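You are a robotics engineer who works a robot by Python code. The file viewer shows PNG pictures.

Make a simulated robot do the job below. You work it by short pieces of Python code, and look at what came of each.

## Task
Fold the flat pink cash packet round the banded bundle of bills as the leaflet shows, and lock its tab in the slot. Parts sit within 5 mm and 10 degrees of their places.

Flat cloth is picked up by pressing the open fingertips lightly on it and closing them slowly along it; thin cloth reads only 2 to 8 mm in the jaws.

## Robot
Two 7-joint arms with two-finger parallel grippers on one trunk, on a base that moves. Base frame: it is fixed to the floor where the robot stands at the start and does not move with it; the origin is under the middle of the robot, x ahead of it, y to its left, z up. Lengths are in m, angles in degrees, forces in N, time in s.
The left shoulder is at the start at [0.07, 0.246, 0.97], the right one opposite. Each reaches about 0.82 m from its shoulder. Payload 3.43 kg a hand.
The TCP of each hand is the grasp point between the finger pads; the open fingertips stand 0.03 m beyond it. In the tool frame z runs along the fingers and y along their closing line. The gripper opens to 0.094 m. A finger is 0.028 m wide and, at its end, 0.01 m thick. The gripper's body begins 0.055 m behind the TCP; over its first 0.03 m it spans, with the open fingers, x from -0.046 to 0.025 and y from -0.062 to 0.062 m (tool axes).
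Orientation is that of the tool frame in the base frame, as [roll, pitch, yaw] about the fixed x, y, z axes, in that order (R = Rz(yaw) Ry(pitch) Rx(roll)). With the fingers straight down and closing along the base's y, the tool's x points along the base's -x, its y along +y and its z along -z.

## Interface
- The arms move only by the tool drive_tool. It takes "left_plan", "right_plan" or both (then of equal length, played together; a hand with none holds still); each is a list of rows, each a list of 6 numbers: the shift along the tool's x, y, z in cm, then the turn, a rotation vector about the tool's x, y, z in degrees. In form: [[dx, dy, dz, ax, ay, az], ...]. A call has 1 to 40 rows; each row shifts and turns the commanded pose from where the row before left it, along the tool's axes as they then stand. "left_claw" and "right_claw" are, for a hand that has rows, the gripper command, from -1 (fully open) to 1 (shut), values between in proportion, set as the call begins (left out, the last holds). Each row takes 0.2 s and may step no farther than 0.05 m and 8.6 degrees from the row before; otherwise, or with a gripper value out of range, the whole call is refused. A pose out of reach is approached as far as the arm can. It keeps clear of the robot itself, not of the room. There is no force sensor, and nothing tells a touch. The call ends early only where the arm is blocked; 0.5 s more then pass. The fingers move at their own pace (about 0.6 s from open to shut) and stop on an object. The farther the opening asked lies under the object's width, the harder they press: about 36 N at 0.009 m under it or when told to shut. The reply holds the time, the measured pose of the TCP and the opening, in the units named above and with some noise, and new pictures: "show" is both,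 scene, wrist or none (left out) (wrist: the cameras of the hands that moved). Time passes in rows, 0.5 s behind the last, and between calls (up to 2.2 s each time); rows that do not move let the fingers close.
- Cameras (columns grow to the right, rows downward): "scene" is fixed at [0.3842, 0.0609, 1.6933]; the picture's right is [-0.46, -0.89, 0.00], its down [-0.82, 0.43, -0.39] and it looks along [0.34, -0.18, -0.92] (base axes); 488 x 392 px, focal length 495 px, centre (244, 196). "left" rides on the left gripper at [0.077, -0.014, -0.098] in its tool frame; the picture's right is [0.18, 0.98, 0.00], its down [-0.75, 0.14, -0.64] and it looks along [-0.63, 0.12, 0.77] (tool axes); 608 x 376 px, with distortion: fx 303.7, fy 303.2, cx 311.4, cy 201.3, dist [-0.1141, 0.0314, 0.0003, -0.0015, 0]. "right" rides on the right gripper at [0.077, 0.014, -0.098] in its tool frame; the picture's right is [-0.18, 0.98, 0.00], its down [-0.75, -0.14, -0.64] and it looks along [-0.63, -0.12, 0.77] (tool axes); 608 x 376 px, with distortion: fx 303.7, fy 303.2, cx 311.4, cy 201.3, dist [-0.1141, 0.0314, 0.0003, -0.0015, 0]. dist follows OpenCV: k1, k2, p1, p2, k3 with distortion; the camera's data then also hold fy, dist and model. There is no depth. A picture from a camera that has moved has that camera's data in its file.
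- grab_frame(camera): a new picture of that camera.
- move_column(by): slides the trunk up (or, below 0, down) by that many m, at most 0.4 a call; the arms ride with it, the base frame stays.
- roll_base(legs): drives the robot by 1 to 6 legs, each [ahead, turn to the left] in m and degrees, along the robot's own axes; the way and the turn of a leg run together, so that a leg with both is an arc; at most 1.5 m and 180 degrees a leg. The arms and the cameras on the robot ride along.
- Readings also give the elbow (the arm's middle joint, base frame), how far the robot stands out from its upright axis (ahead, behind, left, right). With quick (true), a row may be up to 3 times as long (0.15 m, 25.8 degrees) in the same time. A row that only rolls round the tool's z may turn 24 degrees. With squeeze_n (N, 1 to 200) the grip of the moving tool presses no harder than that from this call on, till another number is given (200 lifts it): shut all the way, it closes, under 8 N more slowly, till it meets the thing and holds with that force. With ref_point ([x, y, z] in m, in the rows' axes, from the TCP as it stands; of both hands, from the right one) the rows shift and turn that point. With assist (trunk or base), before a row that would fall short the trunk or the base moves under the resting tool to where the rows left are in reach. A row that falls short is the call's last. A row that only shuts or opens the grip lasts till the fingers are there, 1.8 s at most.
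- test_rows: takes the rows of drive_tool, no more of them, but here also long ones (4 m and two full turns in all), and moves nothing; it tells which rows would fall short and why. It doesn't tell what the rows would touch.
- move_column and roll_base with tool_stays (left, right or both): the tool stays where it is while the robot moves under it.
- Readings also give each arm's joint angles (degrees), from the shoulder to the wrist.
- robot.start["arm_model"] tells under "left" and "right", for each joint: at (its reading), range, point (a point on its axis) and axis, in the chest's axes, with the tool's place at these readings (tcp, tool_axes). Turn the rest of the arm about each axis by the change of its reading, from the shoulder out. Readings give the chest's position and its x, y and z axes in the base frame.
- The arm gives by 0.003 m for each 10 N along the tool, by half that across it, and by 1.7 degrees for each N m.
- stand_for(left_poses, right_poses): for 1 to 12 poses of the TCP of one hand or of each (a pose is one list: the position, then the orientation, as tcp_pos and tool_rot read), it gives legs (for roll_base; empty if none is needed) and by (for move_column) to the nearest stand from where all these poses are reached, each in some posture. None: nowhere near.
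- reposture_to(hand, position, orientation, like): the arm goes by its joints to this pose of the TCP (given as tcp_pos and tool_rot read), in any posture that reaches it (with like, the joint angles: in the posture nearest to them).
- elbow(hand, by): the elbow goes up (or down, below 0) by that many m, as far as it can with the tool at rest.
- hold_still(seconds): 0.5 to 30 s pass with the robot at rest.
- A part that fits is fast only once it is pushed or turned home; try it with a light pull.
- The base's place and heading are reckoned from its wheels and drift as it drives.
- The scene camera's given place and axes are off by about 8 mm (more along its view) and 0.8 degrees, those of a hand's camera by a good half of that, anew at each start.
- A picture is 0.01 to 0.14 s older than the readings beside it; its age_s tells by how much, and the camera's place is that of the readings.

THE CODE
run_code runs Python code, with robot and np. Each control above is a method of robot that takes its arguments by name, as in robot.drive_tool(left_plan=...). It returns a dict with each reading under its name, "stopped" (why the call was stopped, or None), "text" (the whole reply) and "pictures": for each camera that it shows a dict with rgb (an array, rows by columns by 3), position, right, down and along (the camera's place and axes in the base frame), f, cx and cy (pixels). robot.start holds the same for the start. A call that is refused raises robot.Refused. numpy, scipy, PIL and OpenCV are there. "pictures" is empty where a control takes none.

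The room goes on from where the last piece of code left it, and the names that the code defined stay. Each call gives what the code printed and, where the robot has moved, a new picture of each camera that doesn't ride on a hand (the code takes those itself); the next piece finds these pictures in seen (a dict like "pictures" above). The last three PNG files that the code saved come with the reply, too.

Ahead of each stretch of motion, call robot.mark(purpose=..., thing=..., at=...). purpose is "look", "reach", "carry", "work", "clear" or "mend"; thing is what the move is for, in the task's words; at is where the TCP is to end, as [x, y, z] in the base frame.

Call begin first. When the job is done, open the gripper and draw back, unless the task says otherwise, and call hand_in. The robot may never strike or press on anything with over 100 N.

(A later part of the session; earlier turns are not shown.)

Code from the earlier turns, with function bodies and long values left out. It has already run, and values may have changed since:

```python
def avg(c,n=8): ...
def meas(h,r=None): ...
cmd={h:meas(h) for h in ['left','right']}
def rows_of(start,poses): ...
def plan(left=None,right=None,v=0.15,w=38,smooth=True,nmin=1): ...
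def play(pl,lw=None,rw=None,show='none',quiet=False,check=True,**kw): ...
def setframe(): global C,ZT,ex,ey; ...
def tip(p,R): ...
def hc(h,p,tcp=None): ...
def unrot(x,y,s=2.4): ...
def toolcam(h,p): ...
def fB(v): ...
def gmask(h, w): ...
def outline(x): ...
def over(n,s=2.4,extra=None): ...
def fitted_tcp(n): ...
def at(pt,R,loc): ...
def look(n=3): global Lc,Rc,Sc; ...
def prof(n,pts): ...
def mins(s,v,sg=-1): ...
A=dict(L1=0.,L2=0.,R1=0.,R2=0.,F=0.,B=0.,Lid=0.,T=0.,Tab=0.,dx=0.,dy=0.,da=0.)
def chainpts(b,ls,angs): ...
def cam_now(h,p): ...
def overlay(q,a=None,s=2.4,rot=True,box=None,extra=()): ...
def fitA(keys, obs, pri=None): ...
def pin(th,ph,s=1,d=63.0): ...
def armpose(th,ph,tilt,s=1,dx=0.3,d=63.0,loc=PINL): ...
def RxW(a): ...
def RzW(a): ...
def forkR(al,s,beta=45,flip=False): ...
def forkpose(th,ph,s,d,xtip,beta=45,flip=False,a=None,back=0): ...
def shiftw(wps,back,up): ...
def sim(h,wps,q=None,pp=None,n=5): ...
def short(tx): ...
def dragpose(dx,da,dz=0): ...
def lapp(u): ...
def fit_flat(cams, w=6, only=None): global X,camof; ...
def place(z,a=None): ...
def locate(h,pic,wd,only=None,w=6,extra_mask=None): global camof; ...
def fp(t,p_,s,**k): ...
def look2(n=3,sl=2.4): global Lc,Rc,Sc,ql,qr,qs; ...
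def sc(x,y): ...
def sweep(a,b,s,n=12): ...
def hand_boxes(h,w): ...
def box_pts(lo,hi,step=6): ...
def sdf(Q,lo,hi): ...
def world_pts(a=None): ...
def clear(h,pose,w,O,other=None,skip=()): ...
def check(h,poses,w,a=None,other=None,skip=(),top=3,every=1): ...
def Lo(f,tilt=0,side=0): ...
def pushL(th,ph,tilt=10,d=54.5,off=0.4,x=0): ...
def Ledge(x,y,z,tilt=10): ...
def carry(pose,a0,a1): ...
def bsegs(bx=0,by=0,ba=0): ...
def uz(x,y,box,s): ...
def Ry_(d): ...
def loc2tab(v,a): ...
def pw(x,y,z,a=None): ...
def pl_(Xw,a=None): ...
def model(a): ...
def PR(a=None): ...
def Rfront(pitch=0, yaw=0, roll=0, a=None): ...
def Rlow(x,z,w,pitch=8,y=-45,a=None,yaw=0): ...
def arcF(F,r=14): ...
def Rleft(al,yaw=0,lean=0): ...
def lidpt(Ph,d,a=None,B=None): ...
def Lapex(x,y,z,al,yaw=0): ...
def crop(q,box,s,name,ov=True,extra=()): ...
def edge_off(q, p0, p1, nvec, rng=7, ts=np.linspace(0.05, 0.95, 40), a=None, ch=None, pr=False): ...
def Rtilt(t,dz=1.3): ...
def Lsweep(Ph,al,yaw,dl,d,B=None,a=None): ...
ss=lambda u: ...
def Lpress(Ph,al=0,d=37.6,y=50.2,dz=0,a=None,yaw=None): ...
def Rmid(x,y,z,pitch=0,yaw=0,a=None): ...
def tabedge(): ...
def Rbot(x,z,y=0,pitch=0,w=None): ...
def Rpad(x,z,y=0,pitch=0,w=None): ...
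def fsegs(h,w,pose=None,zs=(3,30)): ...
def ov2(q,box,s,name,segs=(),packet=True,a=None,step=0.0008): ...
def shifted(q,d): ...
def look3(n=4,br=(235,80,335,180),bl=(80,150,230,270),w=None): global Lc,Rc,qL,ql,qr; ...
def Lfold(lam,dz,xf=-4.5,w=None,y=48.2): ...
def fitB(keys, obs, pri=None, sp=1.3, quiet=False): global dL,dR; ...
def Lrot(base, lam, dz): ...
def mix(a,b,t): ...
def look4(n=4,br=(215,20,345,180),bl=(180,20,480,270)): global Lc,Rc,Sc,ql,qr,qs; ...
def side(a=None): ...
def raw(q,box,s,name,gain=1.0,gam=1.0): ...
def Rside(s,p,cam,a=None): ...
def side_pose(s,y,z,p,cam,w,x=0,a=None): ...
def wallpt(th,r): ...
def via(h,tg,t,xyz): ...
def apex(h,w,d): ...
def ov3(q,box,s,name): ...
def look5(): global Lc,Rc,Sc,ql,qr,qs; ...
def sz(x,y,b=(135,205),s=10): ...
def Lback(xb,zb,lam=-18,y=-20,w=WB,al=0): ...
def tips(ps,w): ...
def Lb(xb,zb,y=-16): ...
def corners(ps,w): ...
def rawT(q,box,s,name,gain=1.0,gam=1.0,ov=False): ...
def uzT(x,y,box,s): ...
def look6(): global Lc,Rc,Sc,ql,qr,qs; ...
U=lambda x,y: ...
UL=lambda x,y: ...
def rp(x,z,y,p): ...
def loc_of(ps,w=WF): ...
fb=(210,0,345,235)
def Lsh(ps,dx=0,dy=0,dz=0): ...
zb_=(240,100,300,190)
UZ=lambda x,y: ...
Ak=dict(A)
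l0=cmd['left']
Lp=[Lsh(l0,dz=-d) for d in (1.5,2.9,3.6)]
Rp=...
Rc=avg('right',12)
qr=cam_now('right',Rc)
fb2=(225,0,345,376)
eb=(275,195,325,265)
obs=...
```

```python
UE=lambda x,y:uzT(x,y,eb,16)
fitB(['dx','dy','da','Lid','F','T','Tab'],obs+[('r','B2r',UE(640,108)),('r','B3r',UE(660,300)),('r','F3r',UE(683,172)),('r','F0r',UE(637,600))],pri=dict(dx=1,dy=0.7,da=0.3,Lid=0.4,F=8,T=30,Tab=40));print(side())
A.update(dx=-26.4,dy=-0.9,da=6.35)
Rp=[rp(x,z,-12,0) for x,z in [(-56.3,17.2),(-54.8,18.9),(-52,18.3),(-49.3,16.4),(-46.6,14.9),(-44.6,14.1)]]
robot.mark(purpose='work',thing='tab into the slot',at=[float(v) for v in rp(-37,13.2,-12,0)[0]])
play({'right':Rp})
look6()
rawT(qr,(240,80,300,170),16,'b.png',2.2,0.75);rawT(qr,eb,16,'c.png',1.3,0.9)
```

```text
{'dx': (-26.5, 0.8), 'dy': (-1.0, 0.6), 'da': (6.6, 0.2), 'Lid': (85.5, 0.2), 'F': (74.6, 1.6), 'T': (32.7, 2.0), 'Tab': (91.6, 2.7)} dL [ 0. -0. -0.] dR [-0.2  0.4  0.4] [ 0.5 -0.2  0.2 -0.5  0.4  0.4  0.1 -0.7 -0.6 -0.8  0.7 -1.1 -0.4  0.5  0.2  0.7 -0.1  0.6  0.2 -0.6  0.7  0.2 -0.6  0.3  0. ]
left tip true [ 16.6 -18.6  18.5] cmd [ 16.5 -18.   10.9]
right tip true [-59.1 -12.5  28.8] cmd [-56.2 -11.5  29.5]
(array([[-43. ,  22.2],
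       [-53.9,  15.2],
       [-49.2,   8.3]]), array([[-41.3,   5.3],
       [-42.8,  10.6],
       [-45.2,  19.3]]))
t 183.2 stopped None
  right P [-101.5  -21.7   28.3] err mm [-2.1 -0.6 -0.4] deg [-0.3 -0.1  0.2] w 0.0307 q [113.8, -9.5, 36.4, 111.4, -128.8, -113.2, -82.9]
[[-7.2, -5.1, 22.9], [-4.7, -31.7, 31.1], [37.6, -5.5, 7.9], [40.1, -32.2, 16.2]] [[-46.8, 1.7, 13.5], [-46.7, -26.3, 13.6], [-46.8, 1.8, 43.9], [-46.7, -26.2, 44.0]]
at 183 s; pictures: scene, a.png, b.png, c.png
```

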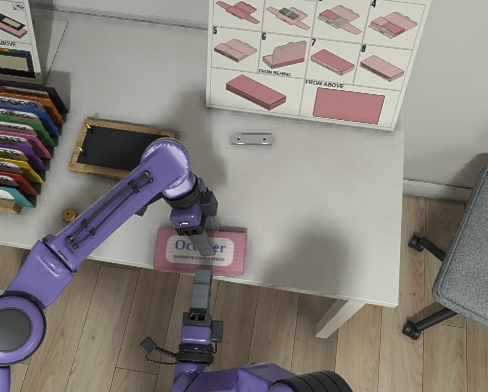

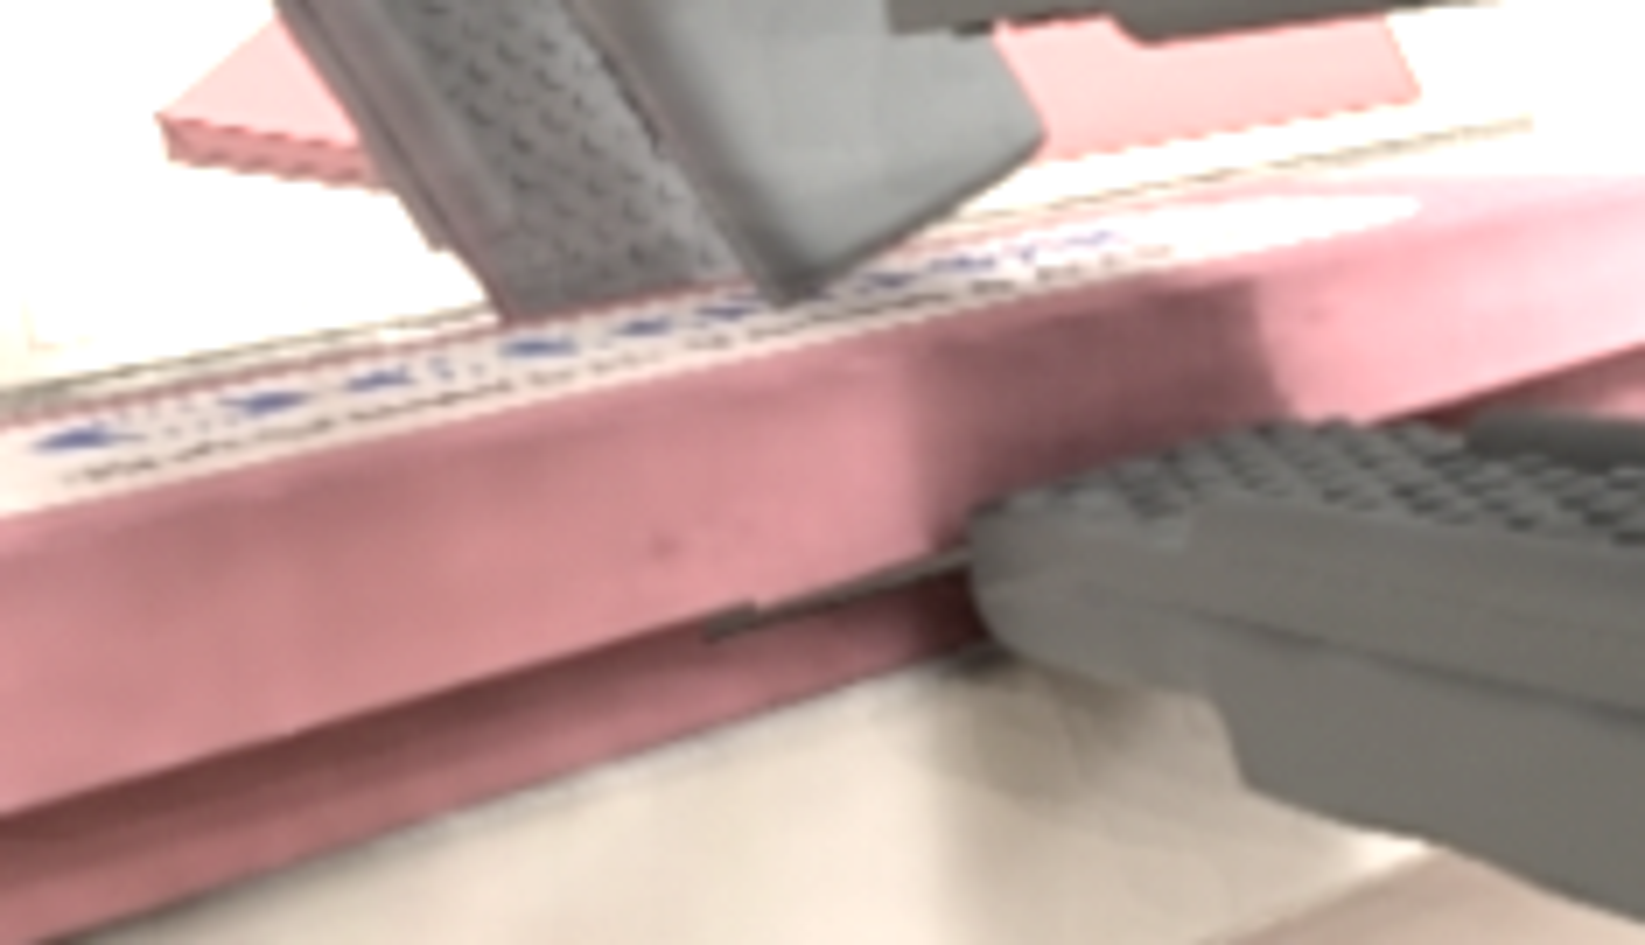

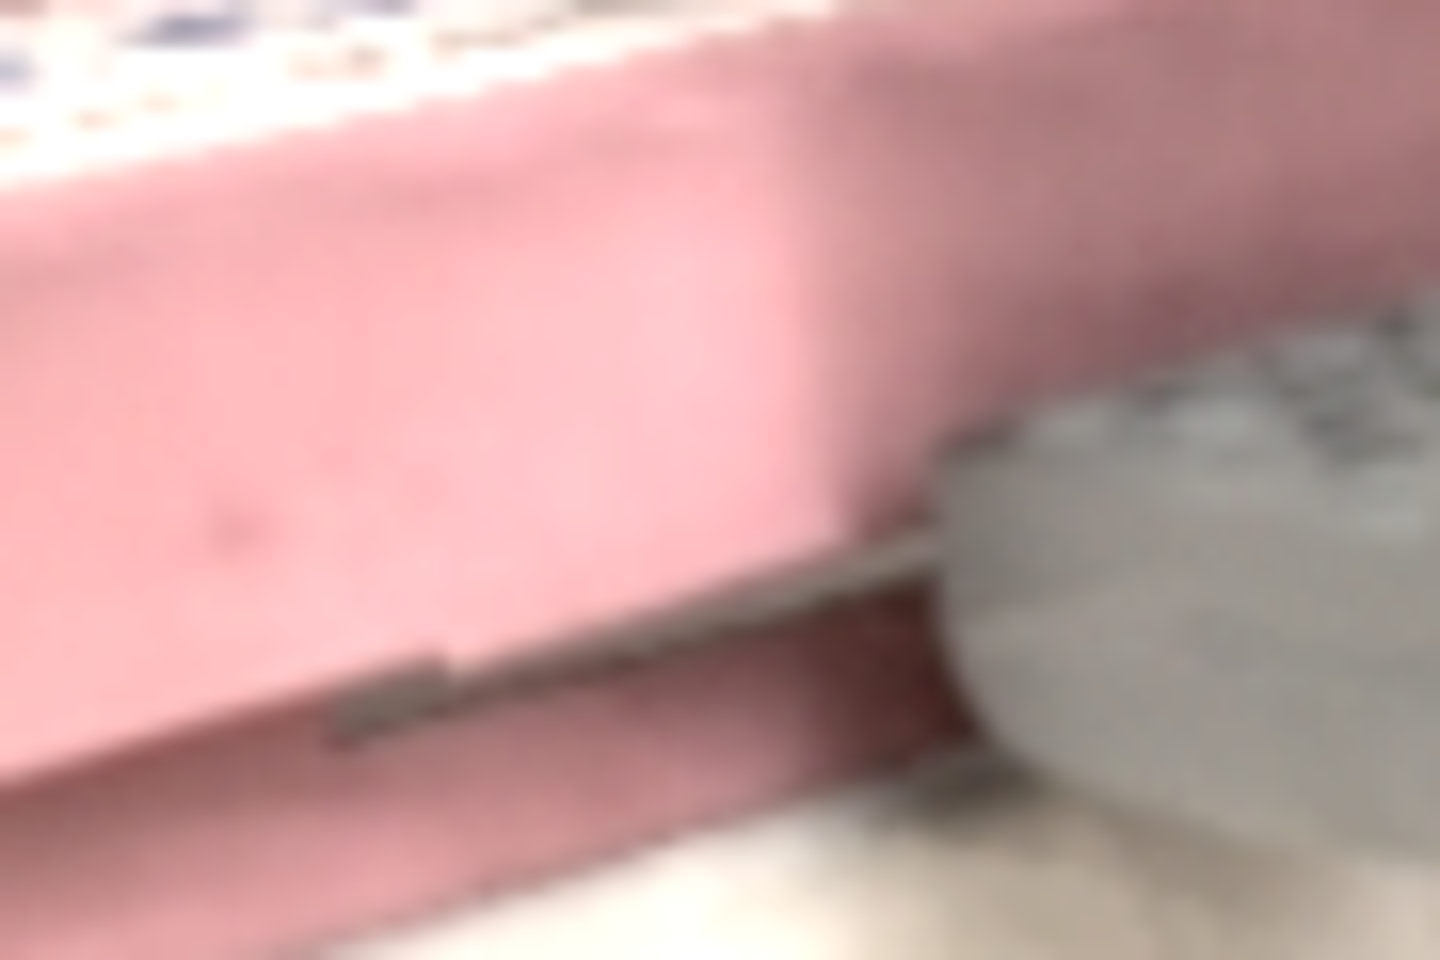

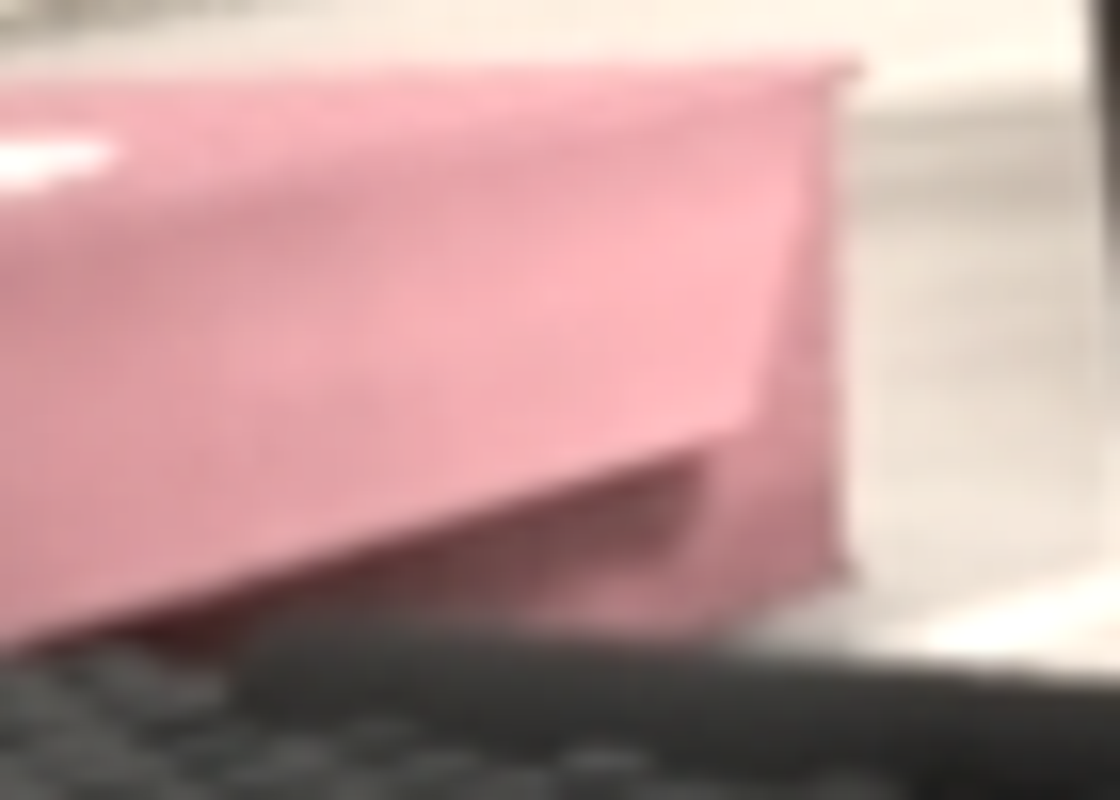

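```python
zb2=(240,80,300,170);UZ=lambda x,y:uzT(x,y,zb2,16)
obs=[('r','T0l',UZ(445,655)),('r','F1l',UZ(332,752)),('r',('F1l','F1r'),UZ(900,582)),
('r',('F0l','F0r'),U(60,935)),('r',('F0l','F0r'),U(880,672)),('r',('B3l','B3r'),U(10,811)),('r',('B3l','B3r'),U(1500,385)),('r',('B1l','B1r'),U(10,416)),('r',('B1l','B1r'),U(700,287)),
('r','B2r',UE(862,66)),('r','B3r',UE(752,428)),('r','F0r',UE(850,580)),('r',('F0r','F3r'),UE(838,130))]
A.update(T=80,F=85)
fitB(['dx','dy','da','B','Lid','F','T'],obs,pri=dict(dx=1,dy=0.7,da=0.3,B=0.7,Lid=3,F=8,T=30));print(side());print(loc_of(cmd['right']),loc_of(meas('right'),30.5)+dR)
rawT(shifted(qr,dR),(225,0,345,270),6,'a.png',1.5,0.85,True)
```

```text
{'dx': (-26.3, 0.8), 'dy': (-0.9, 0.6), 'da': (6.5, 0.2), 'B': (94.4, 0.6), 'Lid': (85.9, 0.7), 'F': (84.6, 1.9), 'T': (80.6, 2.5)} dL [-0. -0. -0.] dR [-0.2 -0.1 -1.4] [ 0.2 -0.1 -0.7  0.2  0.8 -0.9 -0.4 -0.   0.   0.4 -0.1 -0.1  0.2 -0.1  0.1  0.4  0.1 -0.3]
left tip true [ 16.3 -18.7  19.5] cmd [ 16.4 -18.1  10.9]
right tip true [-47.  -12.2  27.4] cmd [-44.7 -11.9  29.1]
(array([[-43. ,  21.7],
       [-45. ,   8.8],
       [-36.8,   7.8]]), array([[-40.5,   5.5],
       [-41. ,  11. ],
       [-41.8,  19.9]]))
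[-44.7 -11.9  14.1] [-46.9517 -12.2772  12.097 ]
at 183 s; pictures: a.png
```

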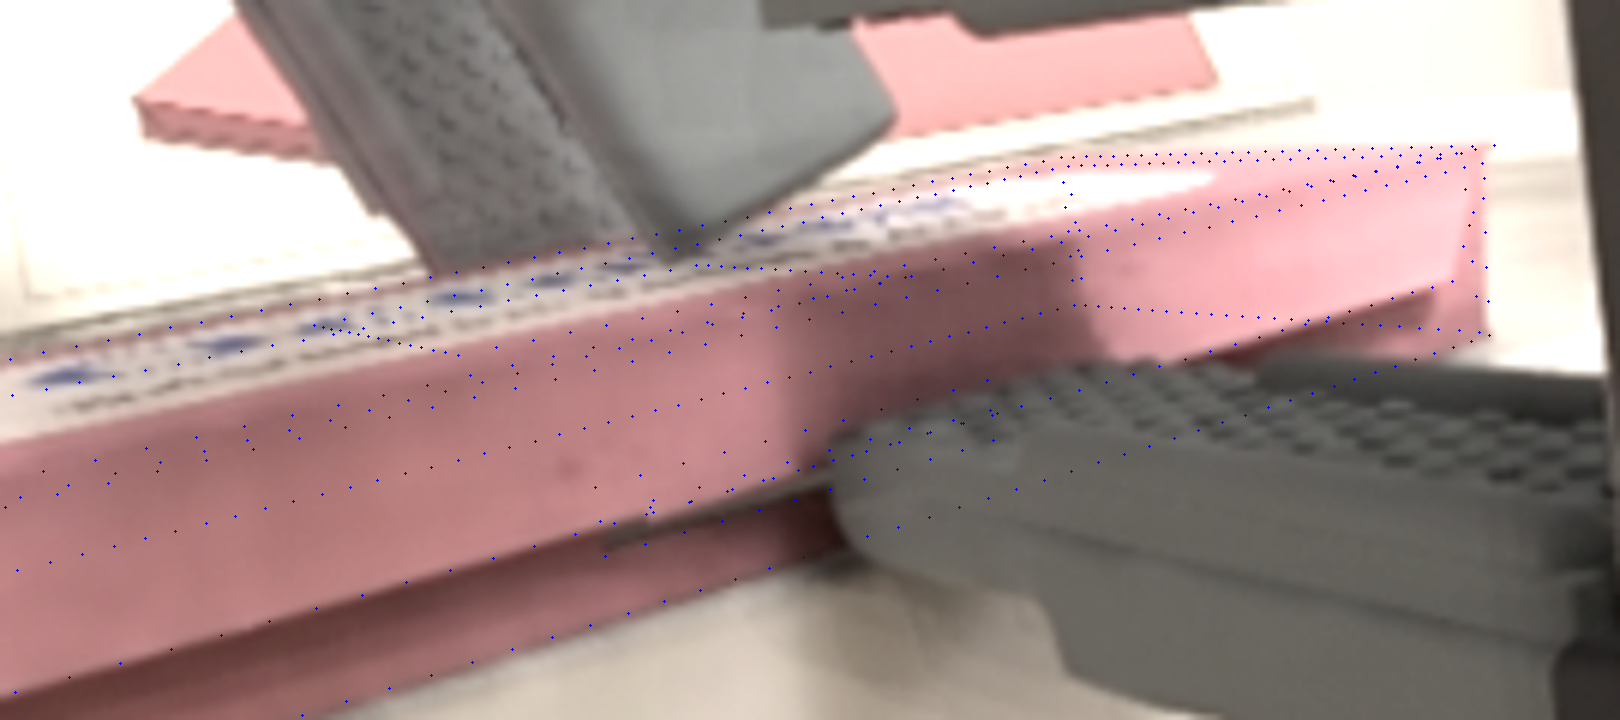

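```python
A.update(dx=-26.4,dy=-0.9,da=6.35)
Rp=[rp(x,z,-12,0) for x,z in [(-42.6,13.8),(-40.6,13.6),(-39,13.6),(-38.2,13.6)]]
play({'right':Rp})
look6()
rawT(qr,(225,0,345,290),5.5,'a.png',1.5,0.85);rawT(qr,zb2,16,'b.png',2.2,0.75);rawT(qr,eb,16,'c.png',1.3,0.9)
```

```text
t 184.5 stopped None
  right P [-98.6 -23.1  27. ] err mm [-5.6 -2.7 -1.2] deg [-0.4 -0.3  0.1] w 0.0299 q [112.4, -9.3, 36.3, 110.0, -129.9, -112.8, -83.7]
[[-7.2, -4.9, 22.8], [-4.8, -31.6, 31.1], [37.6, -5.5, 8.0], [40.0, -32.1, 16.2]] [[-44.1, -0.2, 12.2], [-44.0, -28.2, 12.4], [-44.2, 0.0, 42.6], [-44.2, -28.0, 42.8]]
at 185 s; pictures: scene, a.png, b.png, c.png
```

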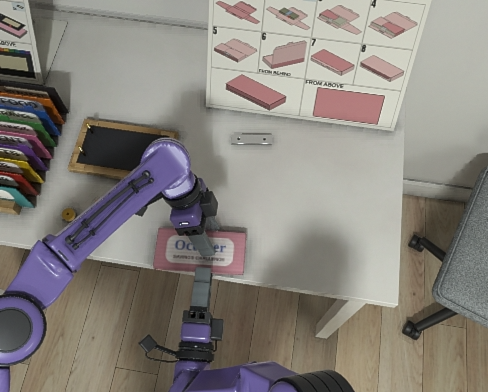

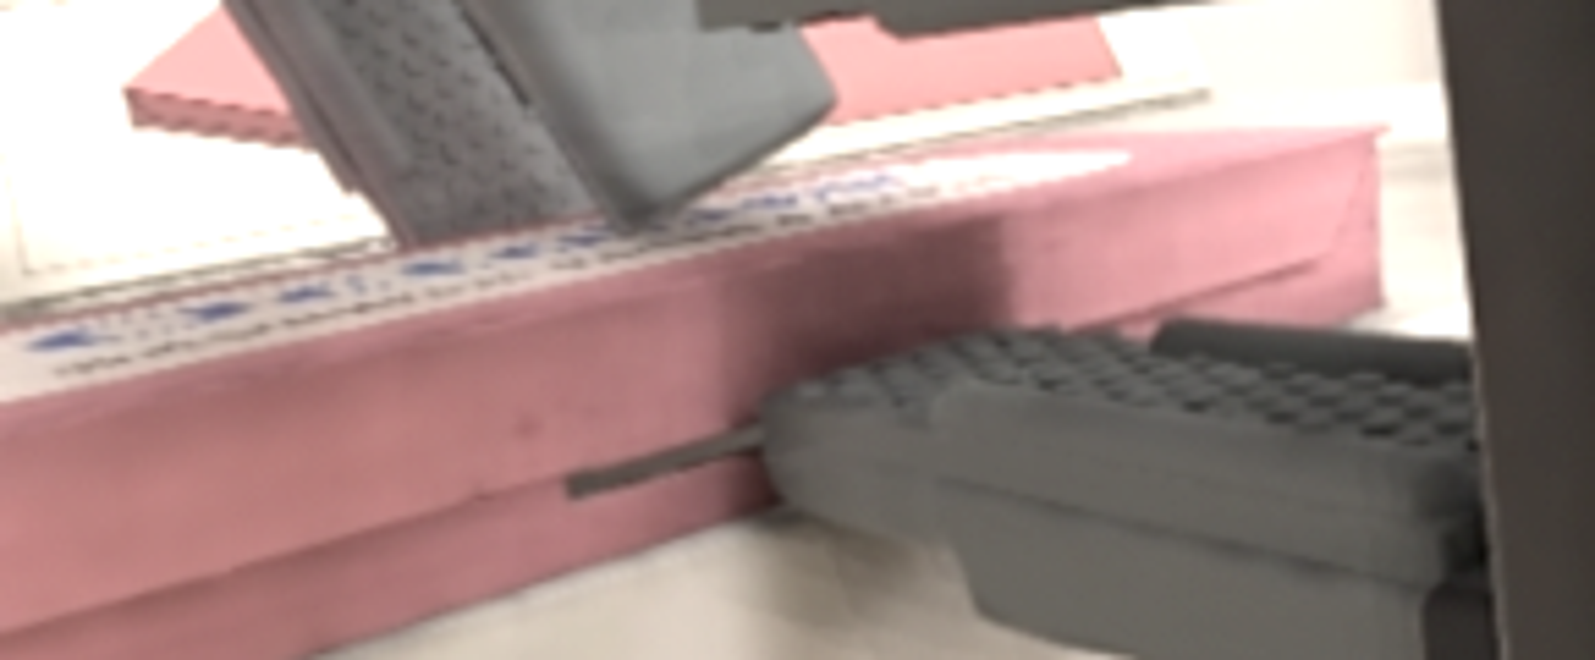

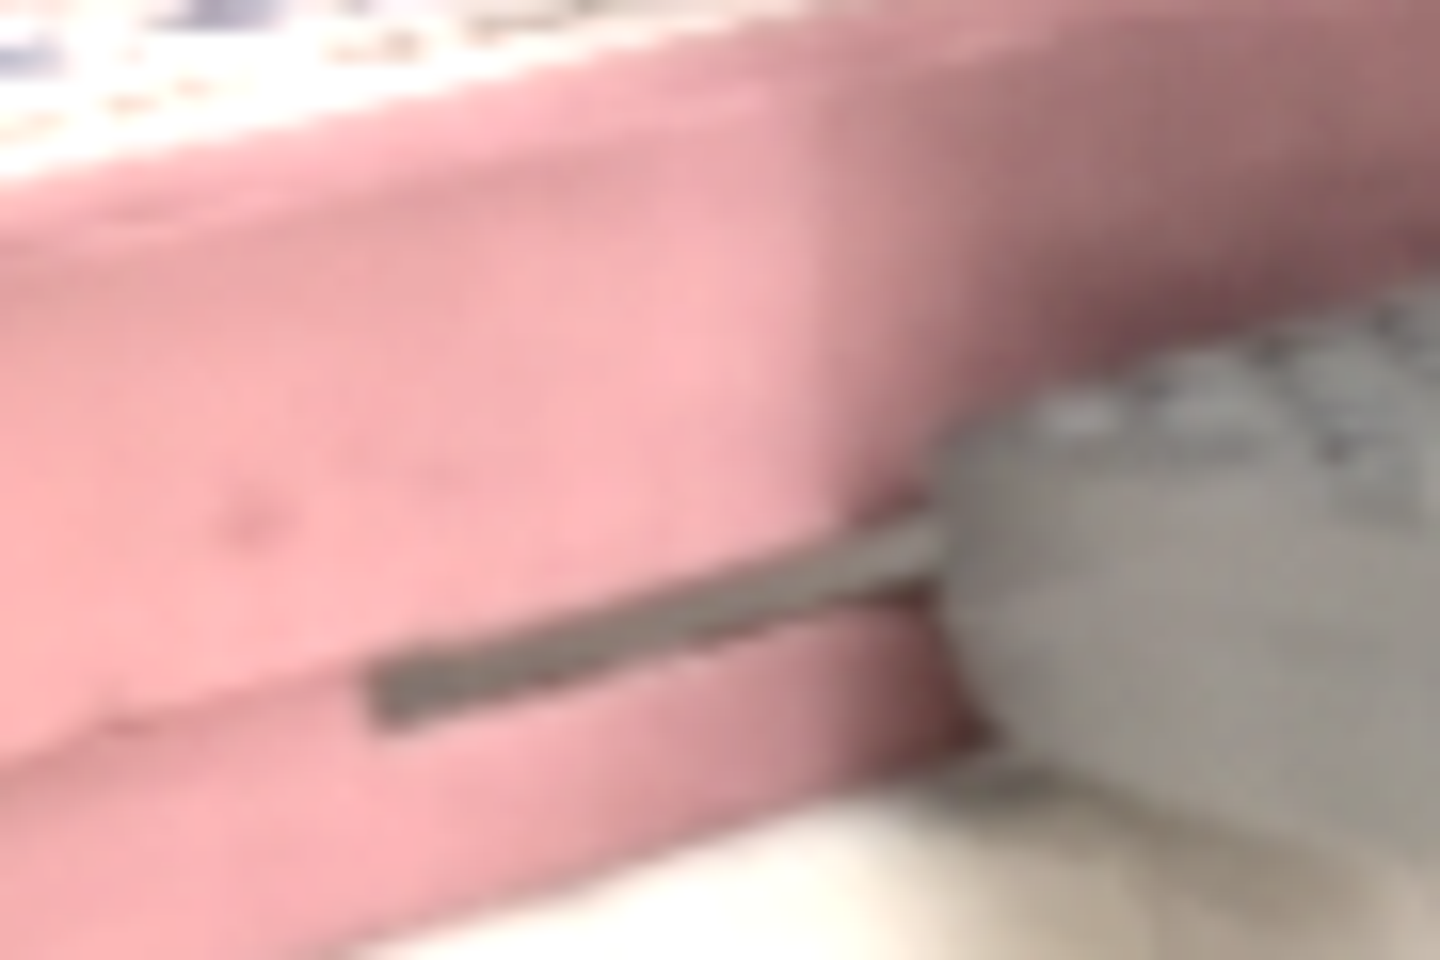

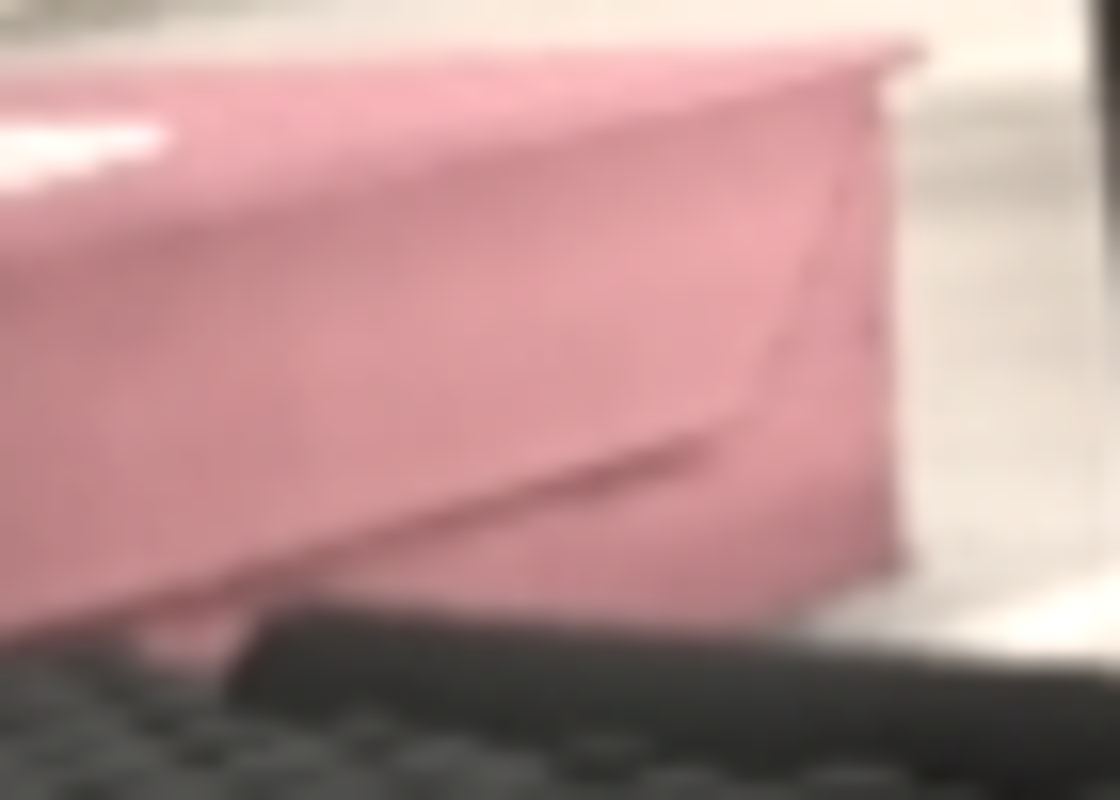

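```python
Rp=[rp(x,z,y,0) for x,z,y in [(-40.5,13.6,-12),(-44,13.8,-12),(-48,14.3,-9),(-50,14.8,-5)]]
robot.mark(purpose='clear',thing='tuck flap with the tab',at=[float(v) for v in Rp[-1][0]])
play({'right':Rp})
look6()
rawT(qr,(225,0,345,290),5.5,'a.png',1.5,0.85);rawT(qr,zb2,16,'b.png',2.2,0.75);rawT(qr,eb,16,'c.png',1.3,0.9)
```

```text
t 185.8 stopped None
  right P [-108.3  -15.6   27.9] err mm [-2.8 -0.9 -1.5] deg [-0.3 -0.2  0.2] w 0.0303 q [112.2, -9.8, 37.5, 110.9, -127.9, -115.4, -82.9]
[[-7.3, -4.9, 22.9], [-4.8, -31.6, 31.2], [37.5, -5.5, 7.9], [39.9, -32.1, 16.2]] [[-52.9, 8.4, 13.2], [-52.8, -19.6, 13.3], [-53.0, 8.6, 43.6], [-52.9, -19.4, 43.7]]
at 186 s; pictures: scene, a.png, b.png, c.png
```

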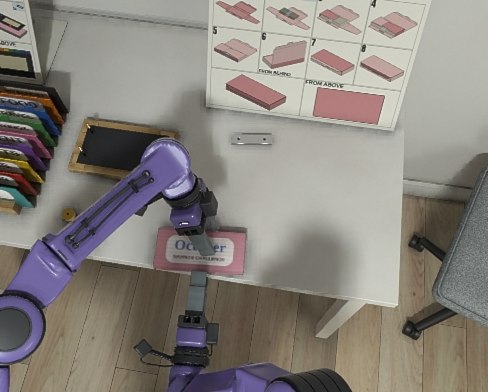

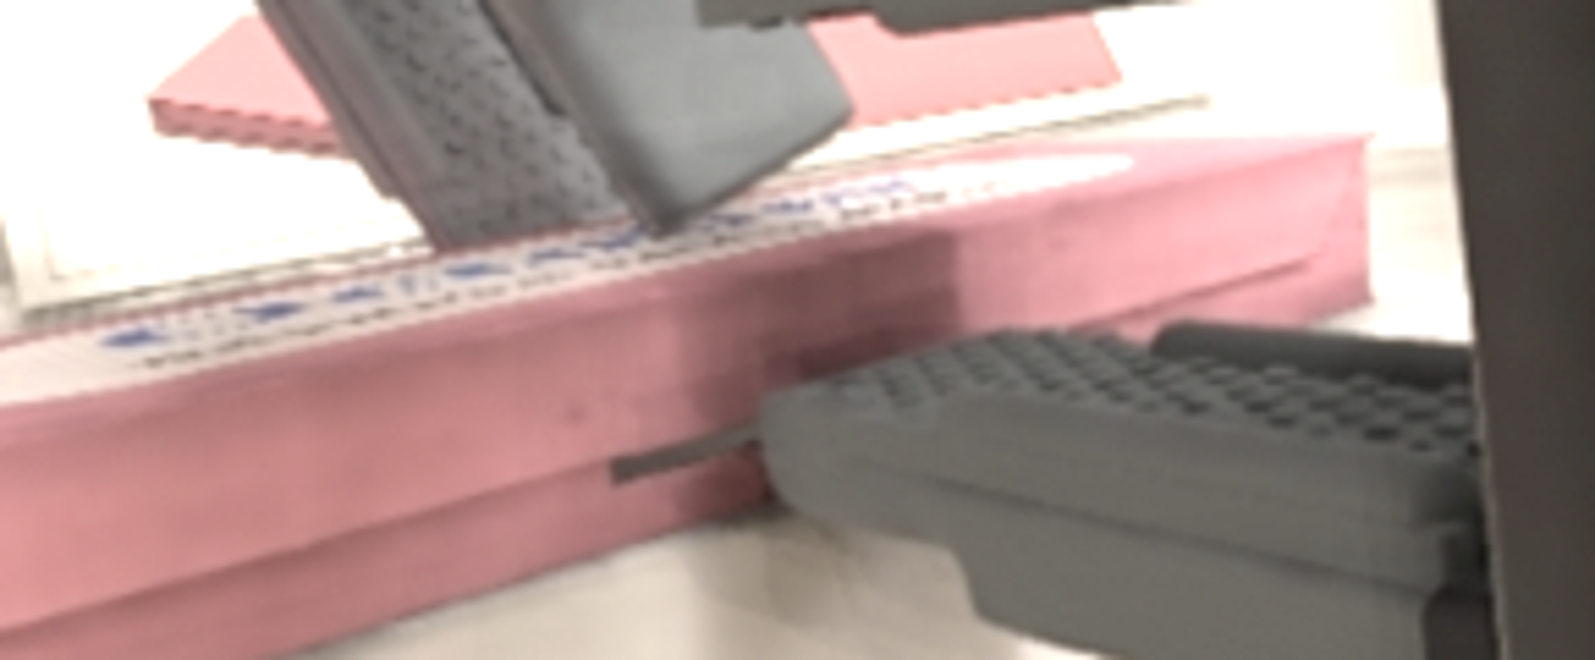

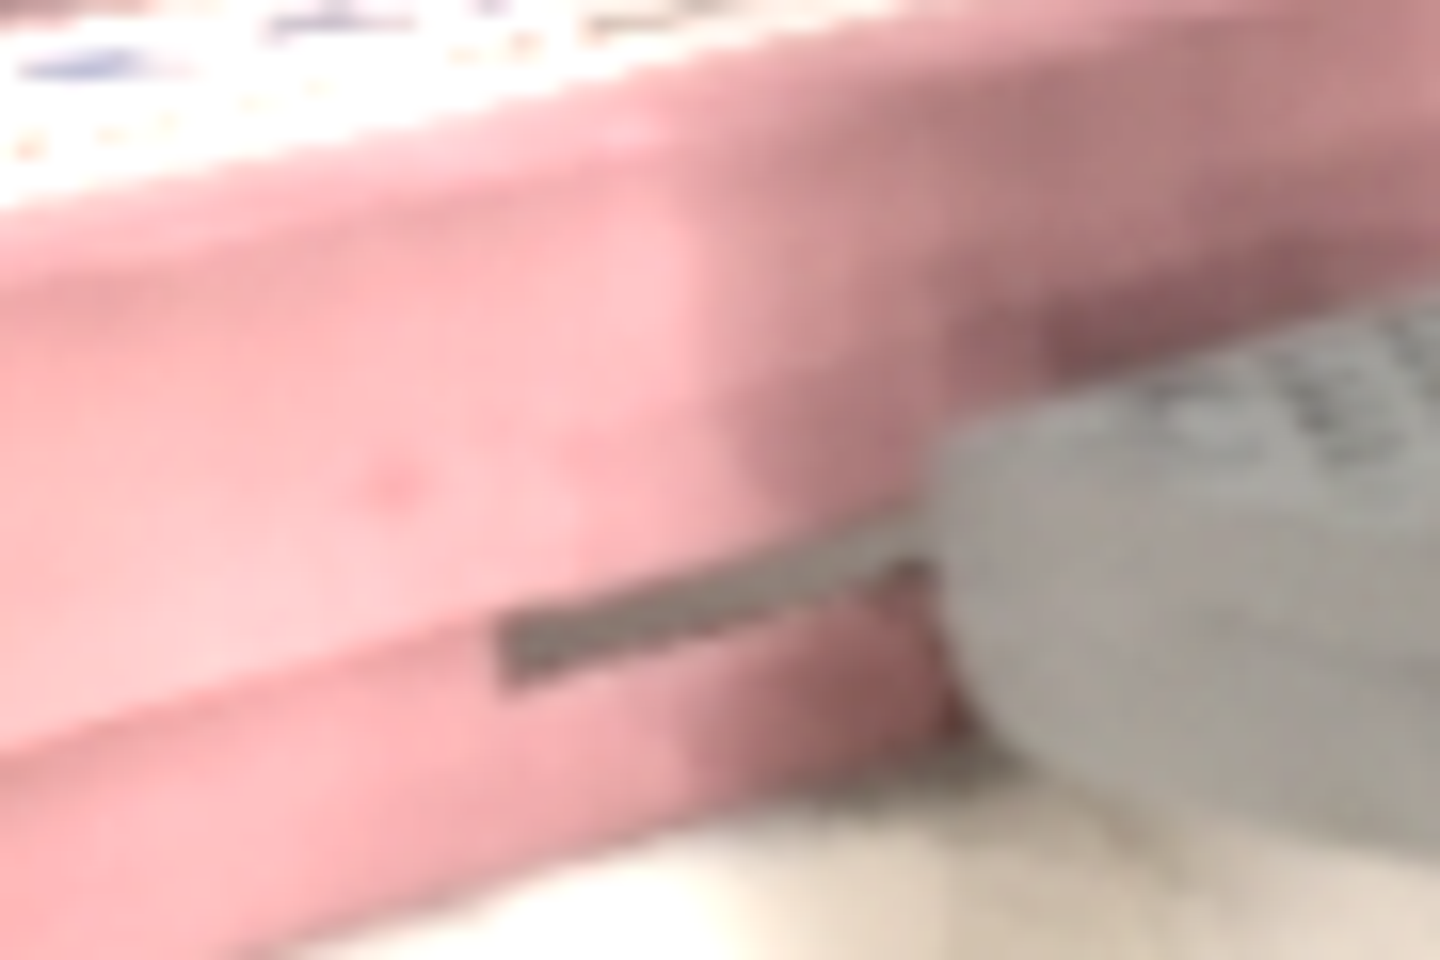

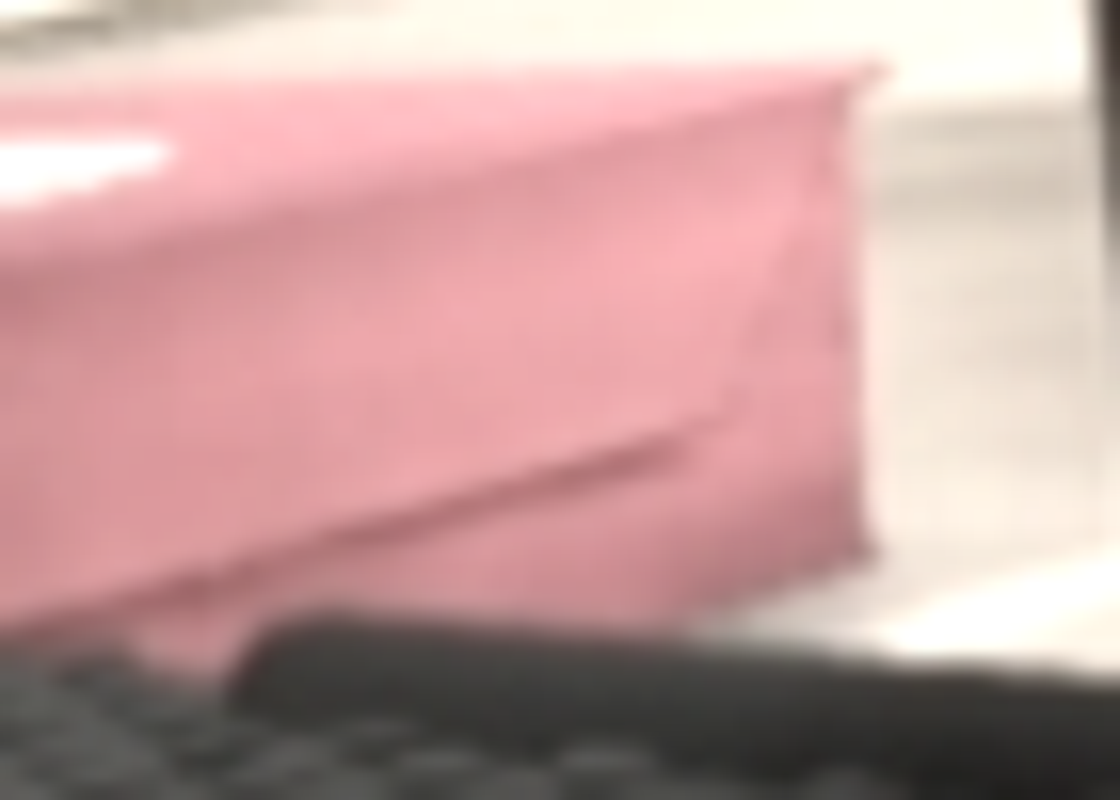

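```python
l0=cmd['left']
Lp=[Lsh(l0,dx,0,dz) for dx,dz in ((0,2.5),(0.3,5.5),(1,9),(3,15),(5,22))]
robot.mark(purpose='clear',thing='lid of the pink cash packet',at=[float(v) for v in Lp[-1][0]])
play({'left':Lp})
look6()
rawT(qr,(225,0,345,290),5.5,'a.png',1.5,0.85);rawT(qr,zb2,16,'b.png',2.2,0.75)
```

```text
t 187.3 stopped None
  left P [ 5.4 -6.1 60.4] err mm [0.7 0.3 0.3] deg [ 0.1 -0.  -0.1] w 0.0474 q [98.3, 1.6, 63.7, 31.4, -4.0, -108.0, -20.4]
[[-1.3, -4.2, 36.4], [1.1, -30.9, 44.6], [43.5, -4.7, 21.7], [45.9, -31.4, 29.8]] [[-52.1, 7.4, 12.6], [-52.0, -20.6, 12.8], [-52.2, 7.5, 43.0], [-52.1, -20.5, 43.2]]
at 187 s; pictures: scene, c.png, a.png, b.png
```

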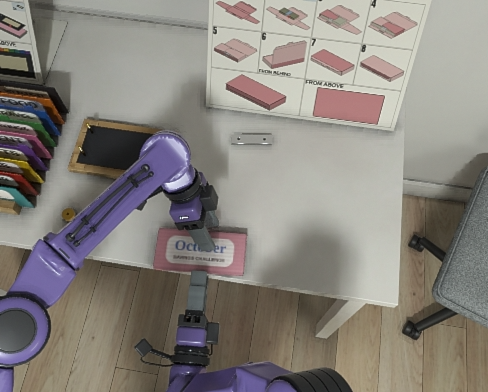

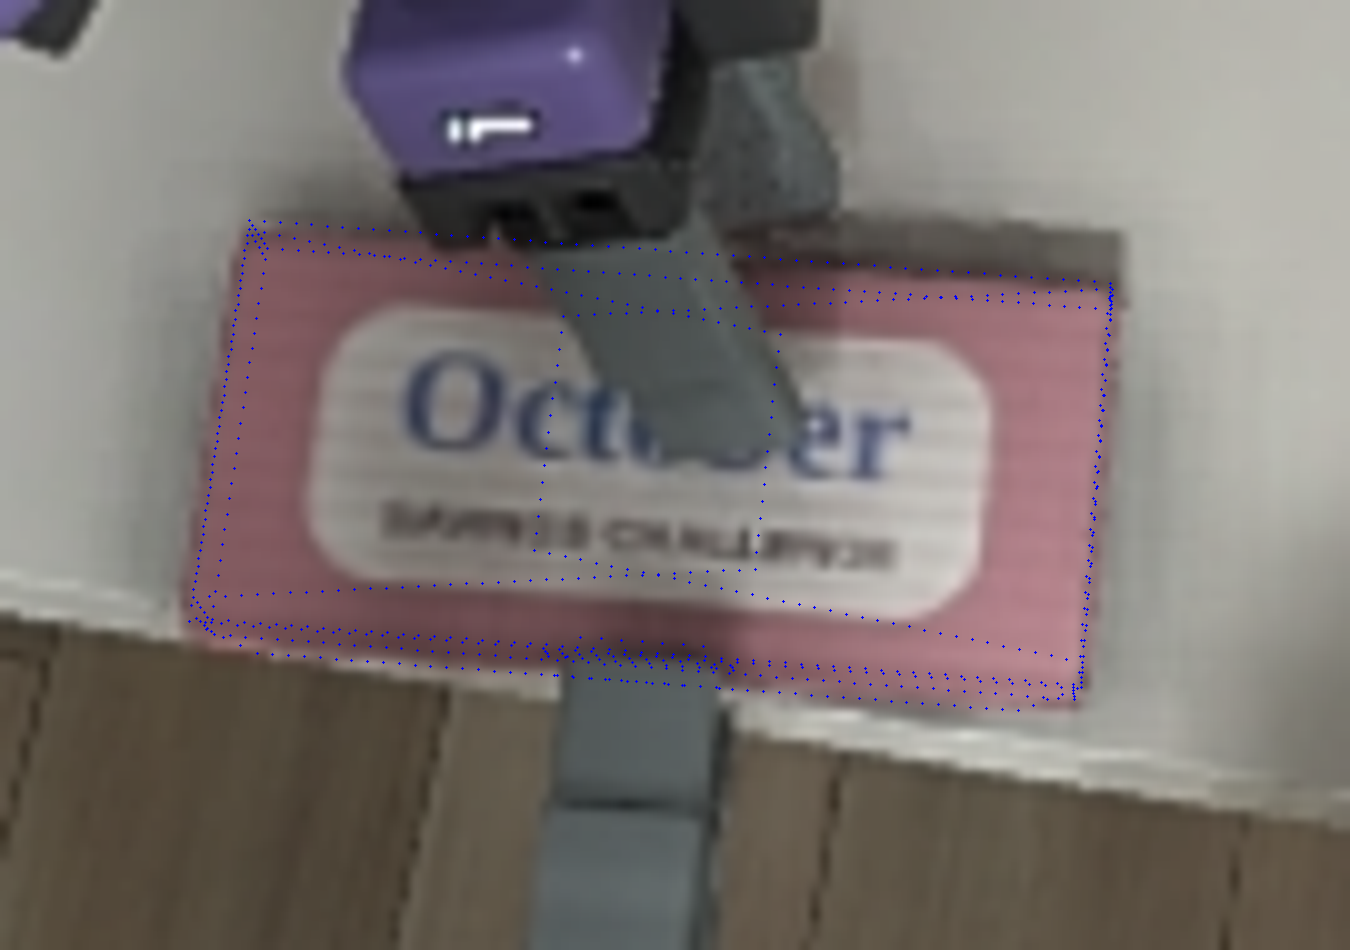

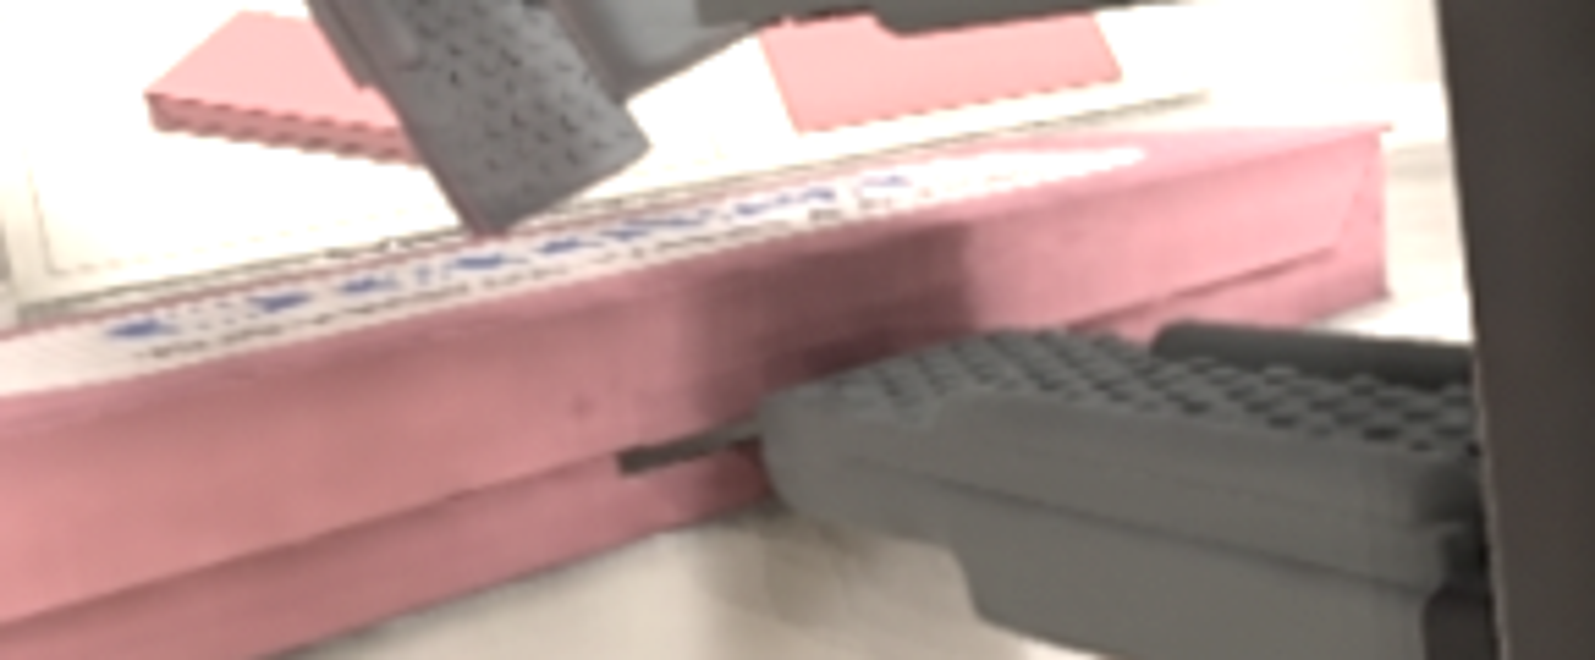

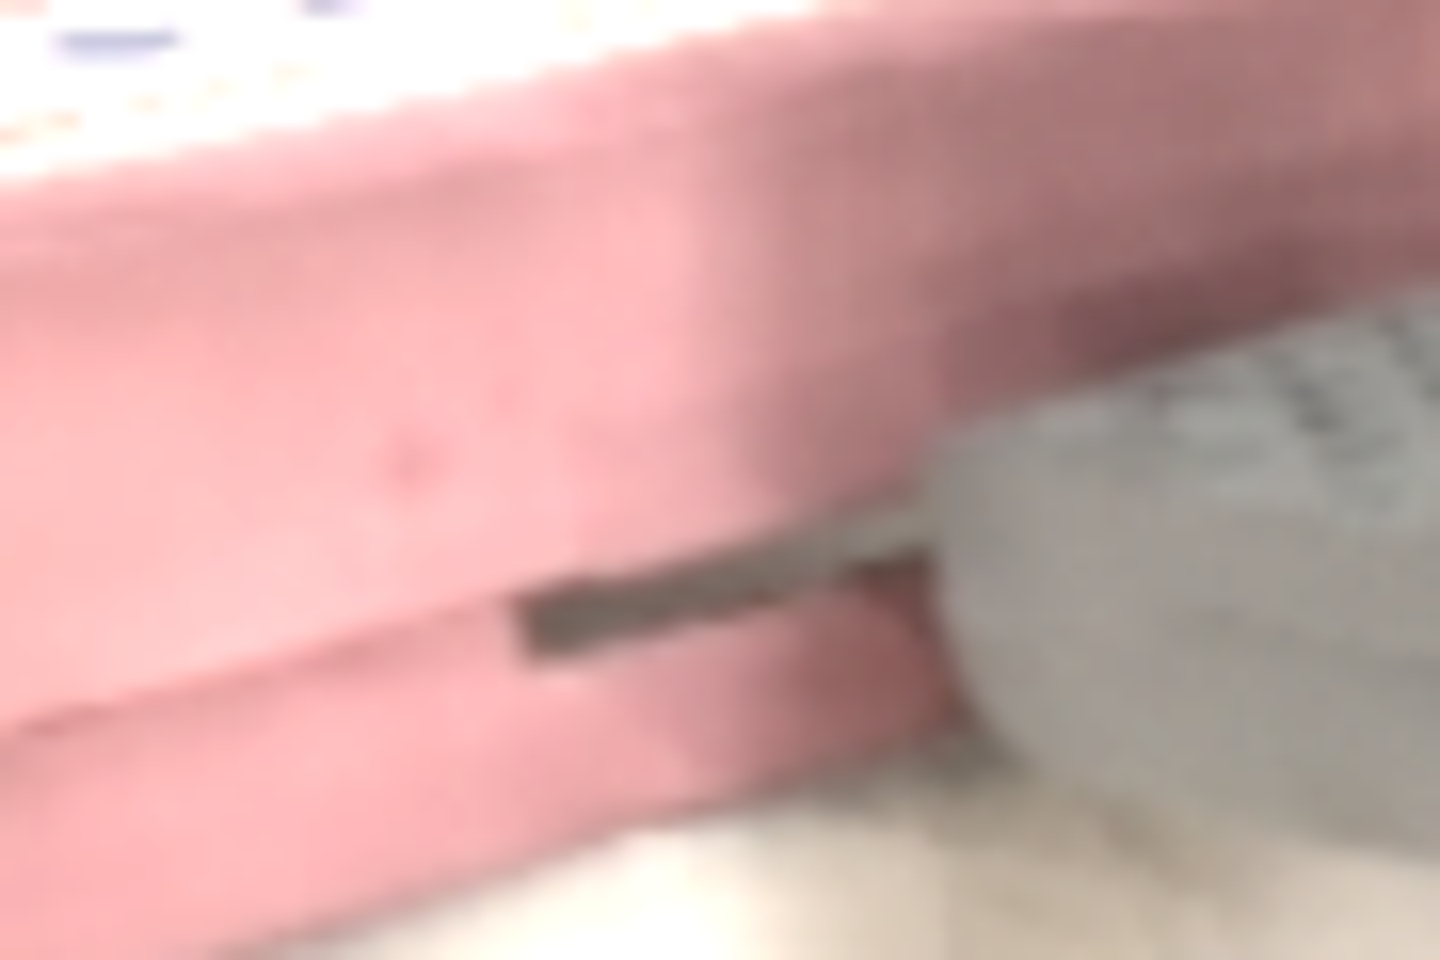

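```python
A.update(T=92,F=86,Tab=90,Lid=85.5,B=94.5,dx=-27.8)
tg=at(pw(-10,125,95),Rleft(35,0,0),(0,0,30))
Lw=[via('left',tg,0.15,(20,2,62)),tg]
D=plan(Lw,None,v=0.12,w=30,nmin=11)['left'];n=len(D);print(n)
xs=[-49.3,-47.5,-45,-42.3,-39,-35,-31,-27,-23.8,-21.7,-21];zs=[16.2,17.8,18.5]+[18.5]*8
Rp=[rp(x,z,-2 if i>1 else -4+i,0) for i,(x,z) in enumerate(zip(xs,zs))];Rp+= [Rp[-1]]*(n-len(Rp))
check('left',D,0.094,other=('right',Rp[-1],0.03),top=3,every=2)
Ae=dict(A,dx=A['dx']+22*np.cos(np.radians(6.35)),dy=A['dy']+22*np.sin(np.radians(6.35)))
check('right',Rp[-1:],0.030,a=Ae,top=4)
print(robot.test_rows(left_plan=rows_of(cmd['left'],D),right_plan=rows_of(cmd['right'],Rp))['text'])
```

```text
11
0 [ 23. -15.  39.] [('other', 'tip-', -0.7), ('table', 'tip+', 17.5), ('lid', 'tip-', 26.7)]
2 [20.  5. 64.] [('other', 'tip-', 14.7), ('back', 'tip+', 35.3), ('lid', 'tip+', 35.3)]
4 [13. 37. 79.] [('other', 'tip-', 34.4), ('back', 'tip+', 46.8), ('lid', 'tip+', 46.8)]
6 [ 5. 71. 89.] [('back', 'tip+', 56.2), ('lid', 'tip+', 56.2), ('flapL', 'tip+', 59.5)]
8 [ -4. 106.  94.] [('back', 'tip+', 70.0), ('lid', 'tip+', 70.0), ('wallL', 'tip+', 72.7)]
10 [-10. 125.  95.] [('rack', 'cam', 71.8), ('other', 'tip-', 79.2), ('back', 'tip+', 82.2)]
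0 [-21.  -2.  34.] [('tuck', 'tip-', 0.2), ('tab', 'tip-', 0.5), ('front', 'tip-', 1.8), ('lid', 'tip-', 3.5)]
every row is in reach
at 187 s; pictures: scene
```

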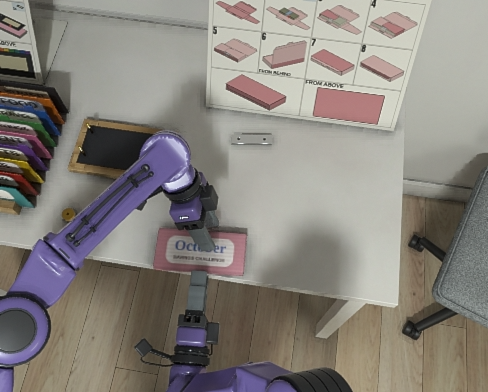

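```python
O=world_pts();dd=[]
for i in range(n):
    j=min(i+1,n-1)
    dd.append((round(float(clear('left',D[i],0.094,O,('right',Rp[j],0.03))['other'][0]),1),round(float(clear('right',Rp[i],0.03,O)['table'][0]),1)))
print(dd)
if min(d[0] for d in dd)>8 and min(d[1] for d in dd)>3.5:
    robot.mark(purpose='carry',thing='locked pink cash packet, off the table edge',at=[float(v) for v in Rp[-1][0]])
    play({'left':D,'right':Rp},lw=0.094)
    A.update(dx=Ae['dx'],dy=Ae['dy'])
    look2()
    rawT(qr,(225,0,345,290),5.5,'b.png',1.5,0.85)
```

```text
[(15.7, 9.5), (12.6, 9.6), (17.9, 9.1), (27.2, 8.6), (37.3, 8.6), (47.7, 8.6), (60.5, 8.6), (75.3, 8.6), (80.6, 8.6), (79.3, 7.4), (79.2, 6.8)]
t 190.7 stopped None
  left P [-54.9 138.3 119.4] err mm [-1.  -1.  -0.1] deg [ 0.3  0.  -0.1] w 0.0938 q [117.0, 51.8, 62.6, 91.7, -25.4, -73.0, -35.1]
  right P [-80.1  -9.5  33.1] err mm [-1.6 -1.  -0.1] deg [-0.3 -0.1  0.2] w 0.0303 q [113.4, -10.6, 36.8, 106.5, -130.7, -108.1, -86.7]
at 191 s; pictures: scene, a.png, c.png, b.png
```

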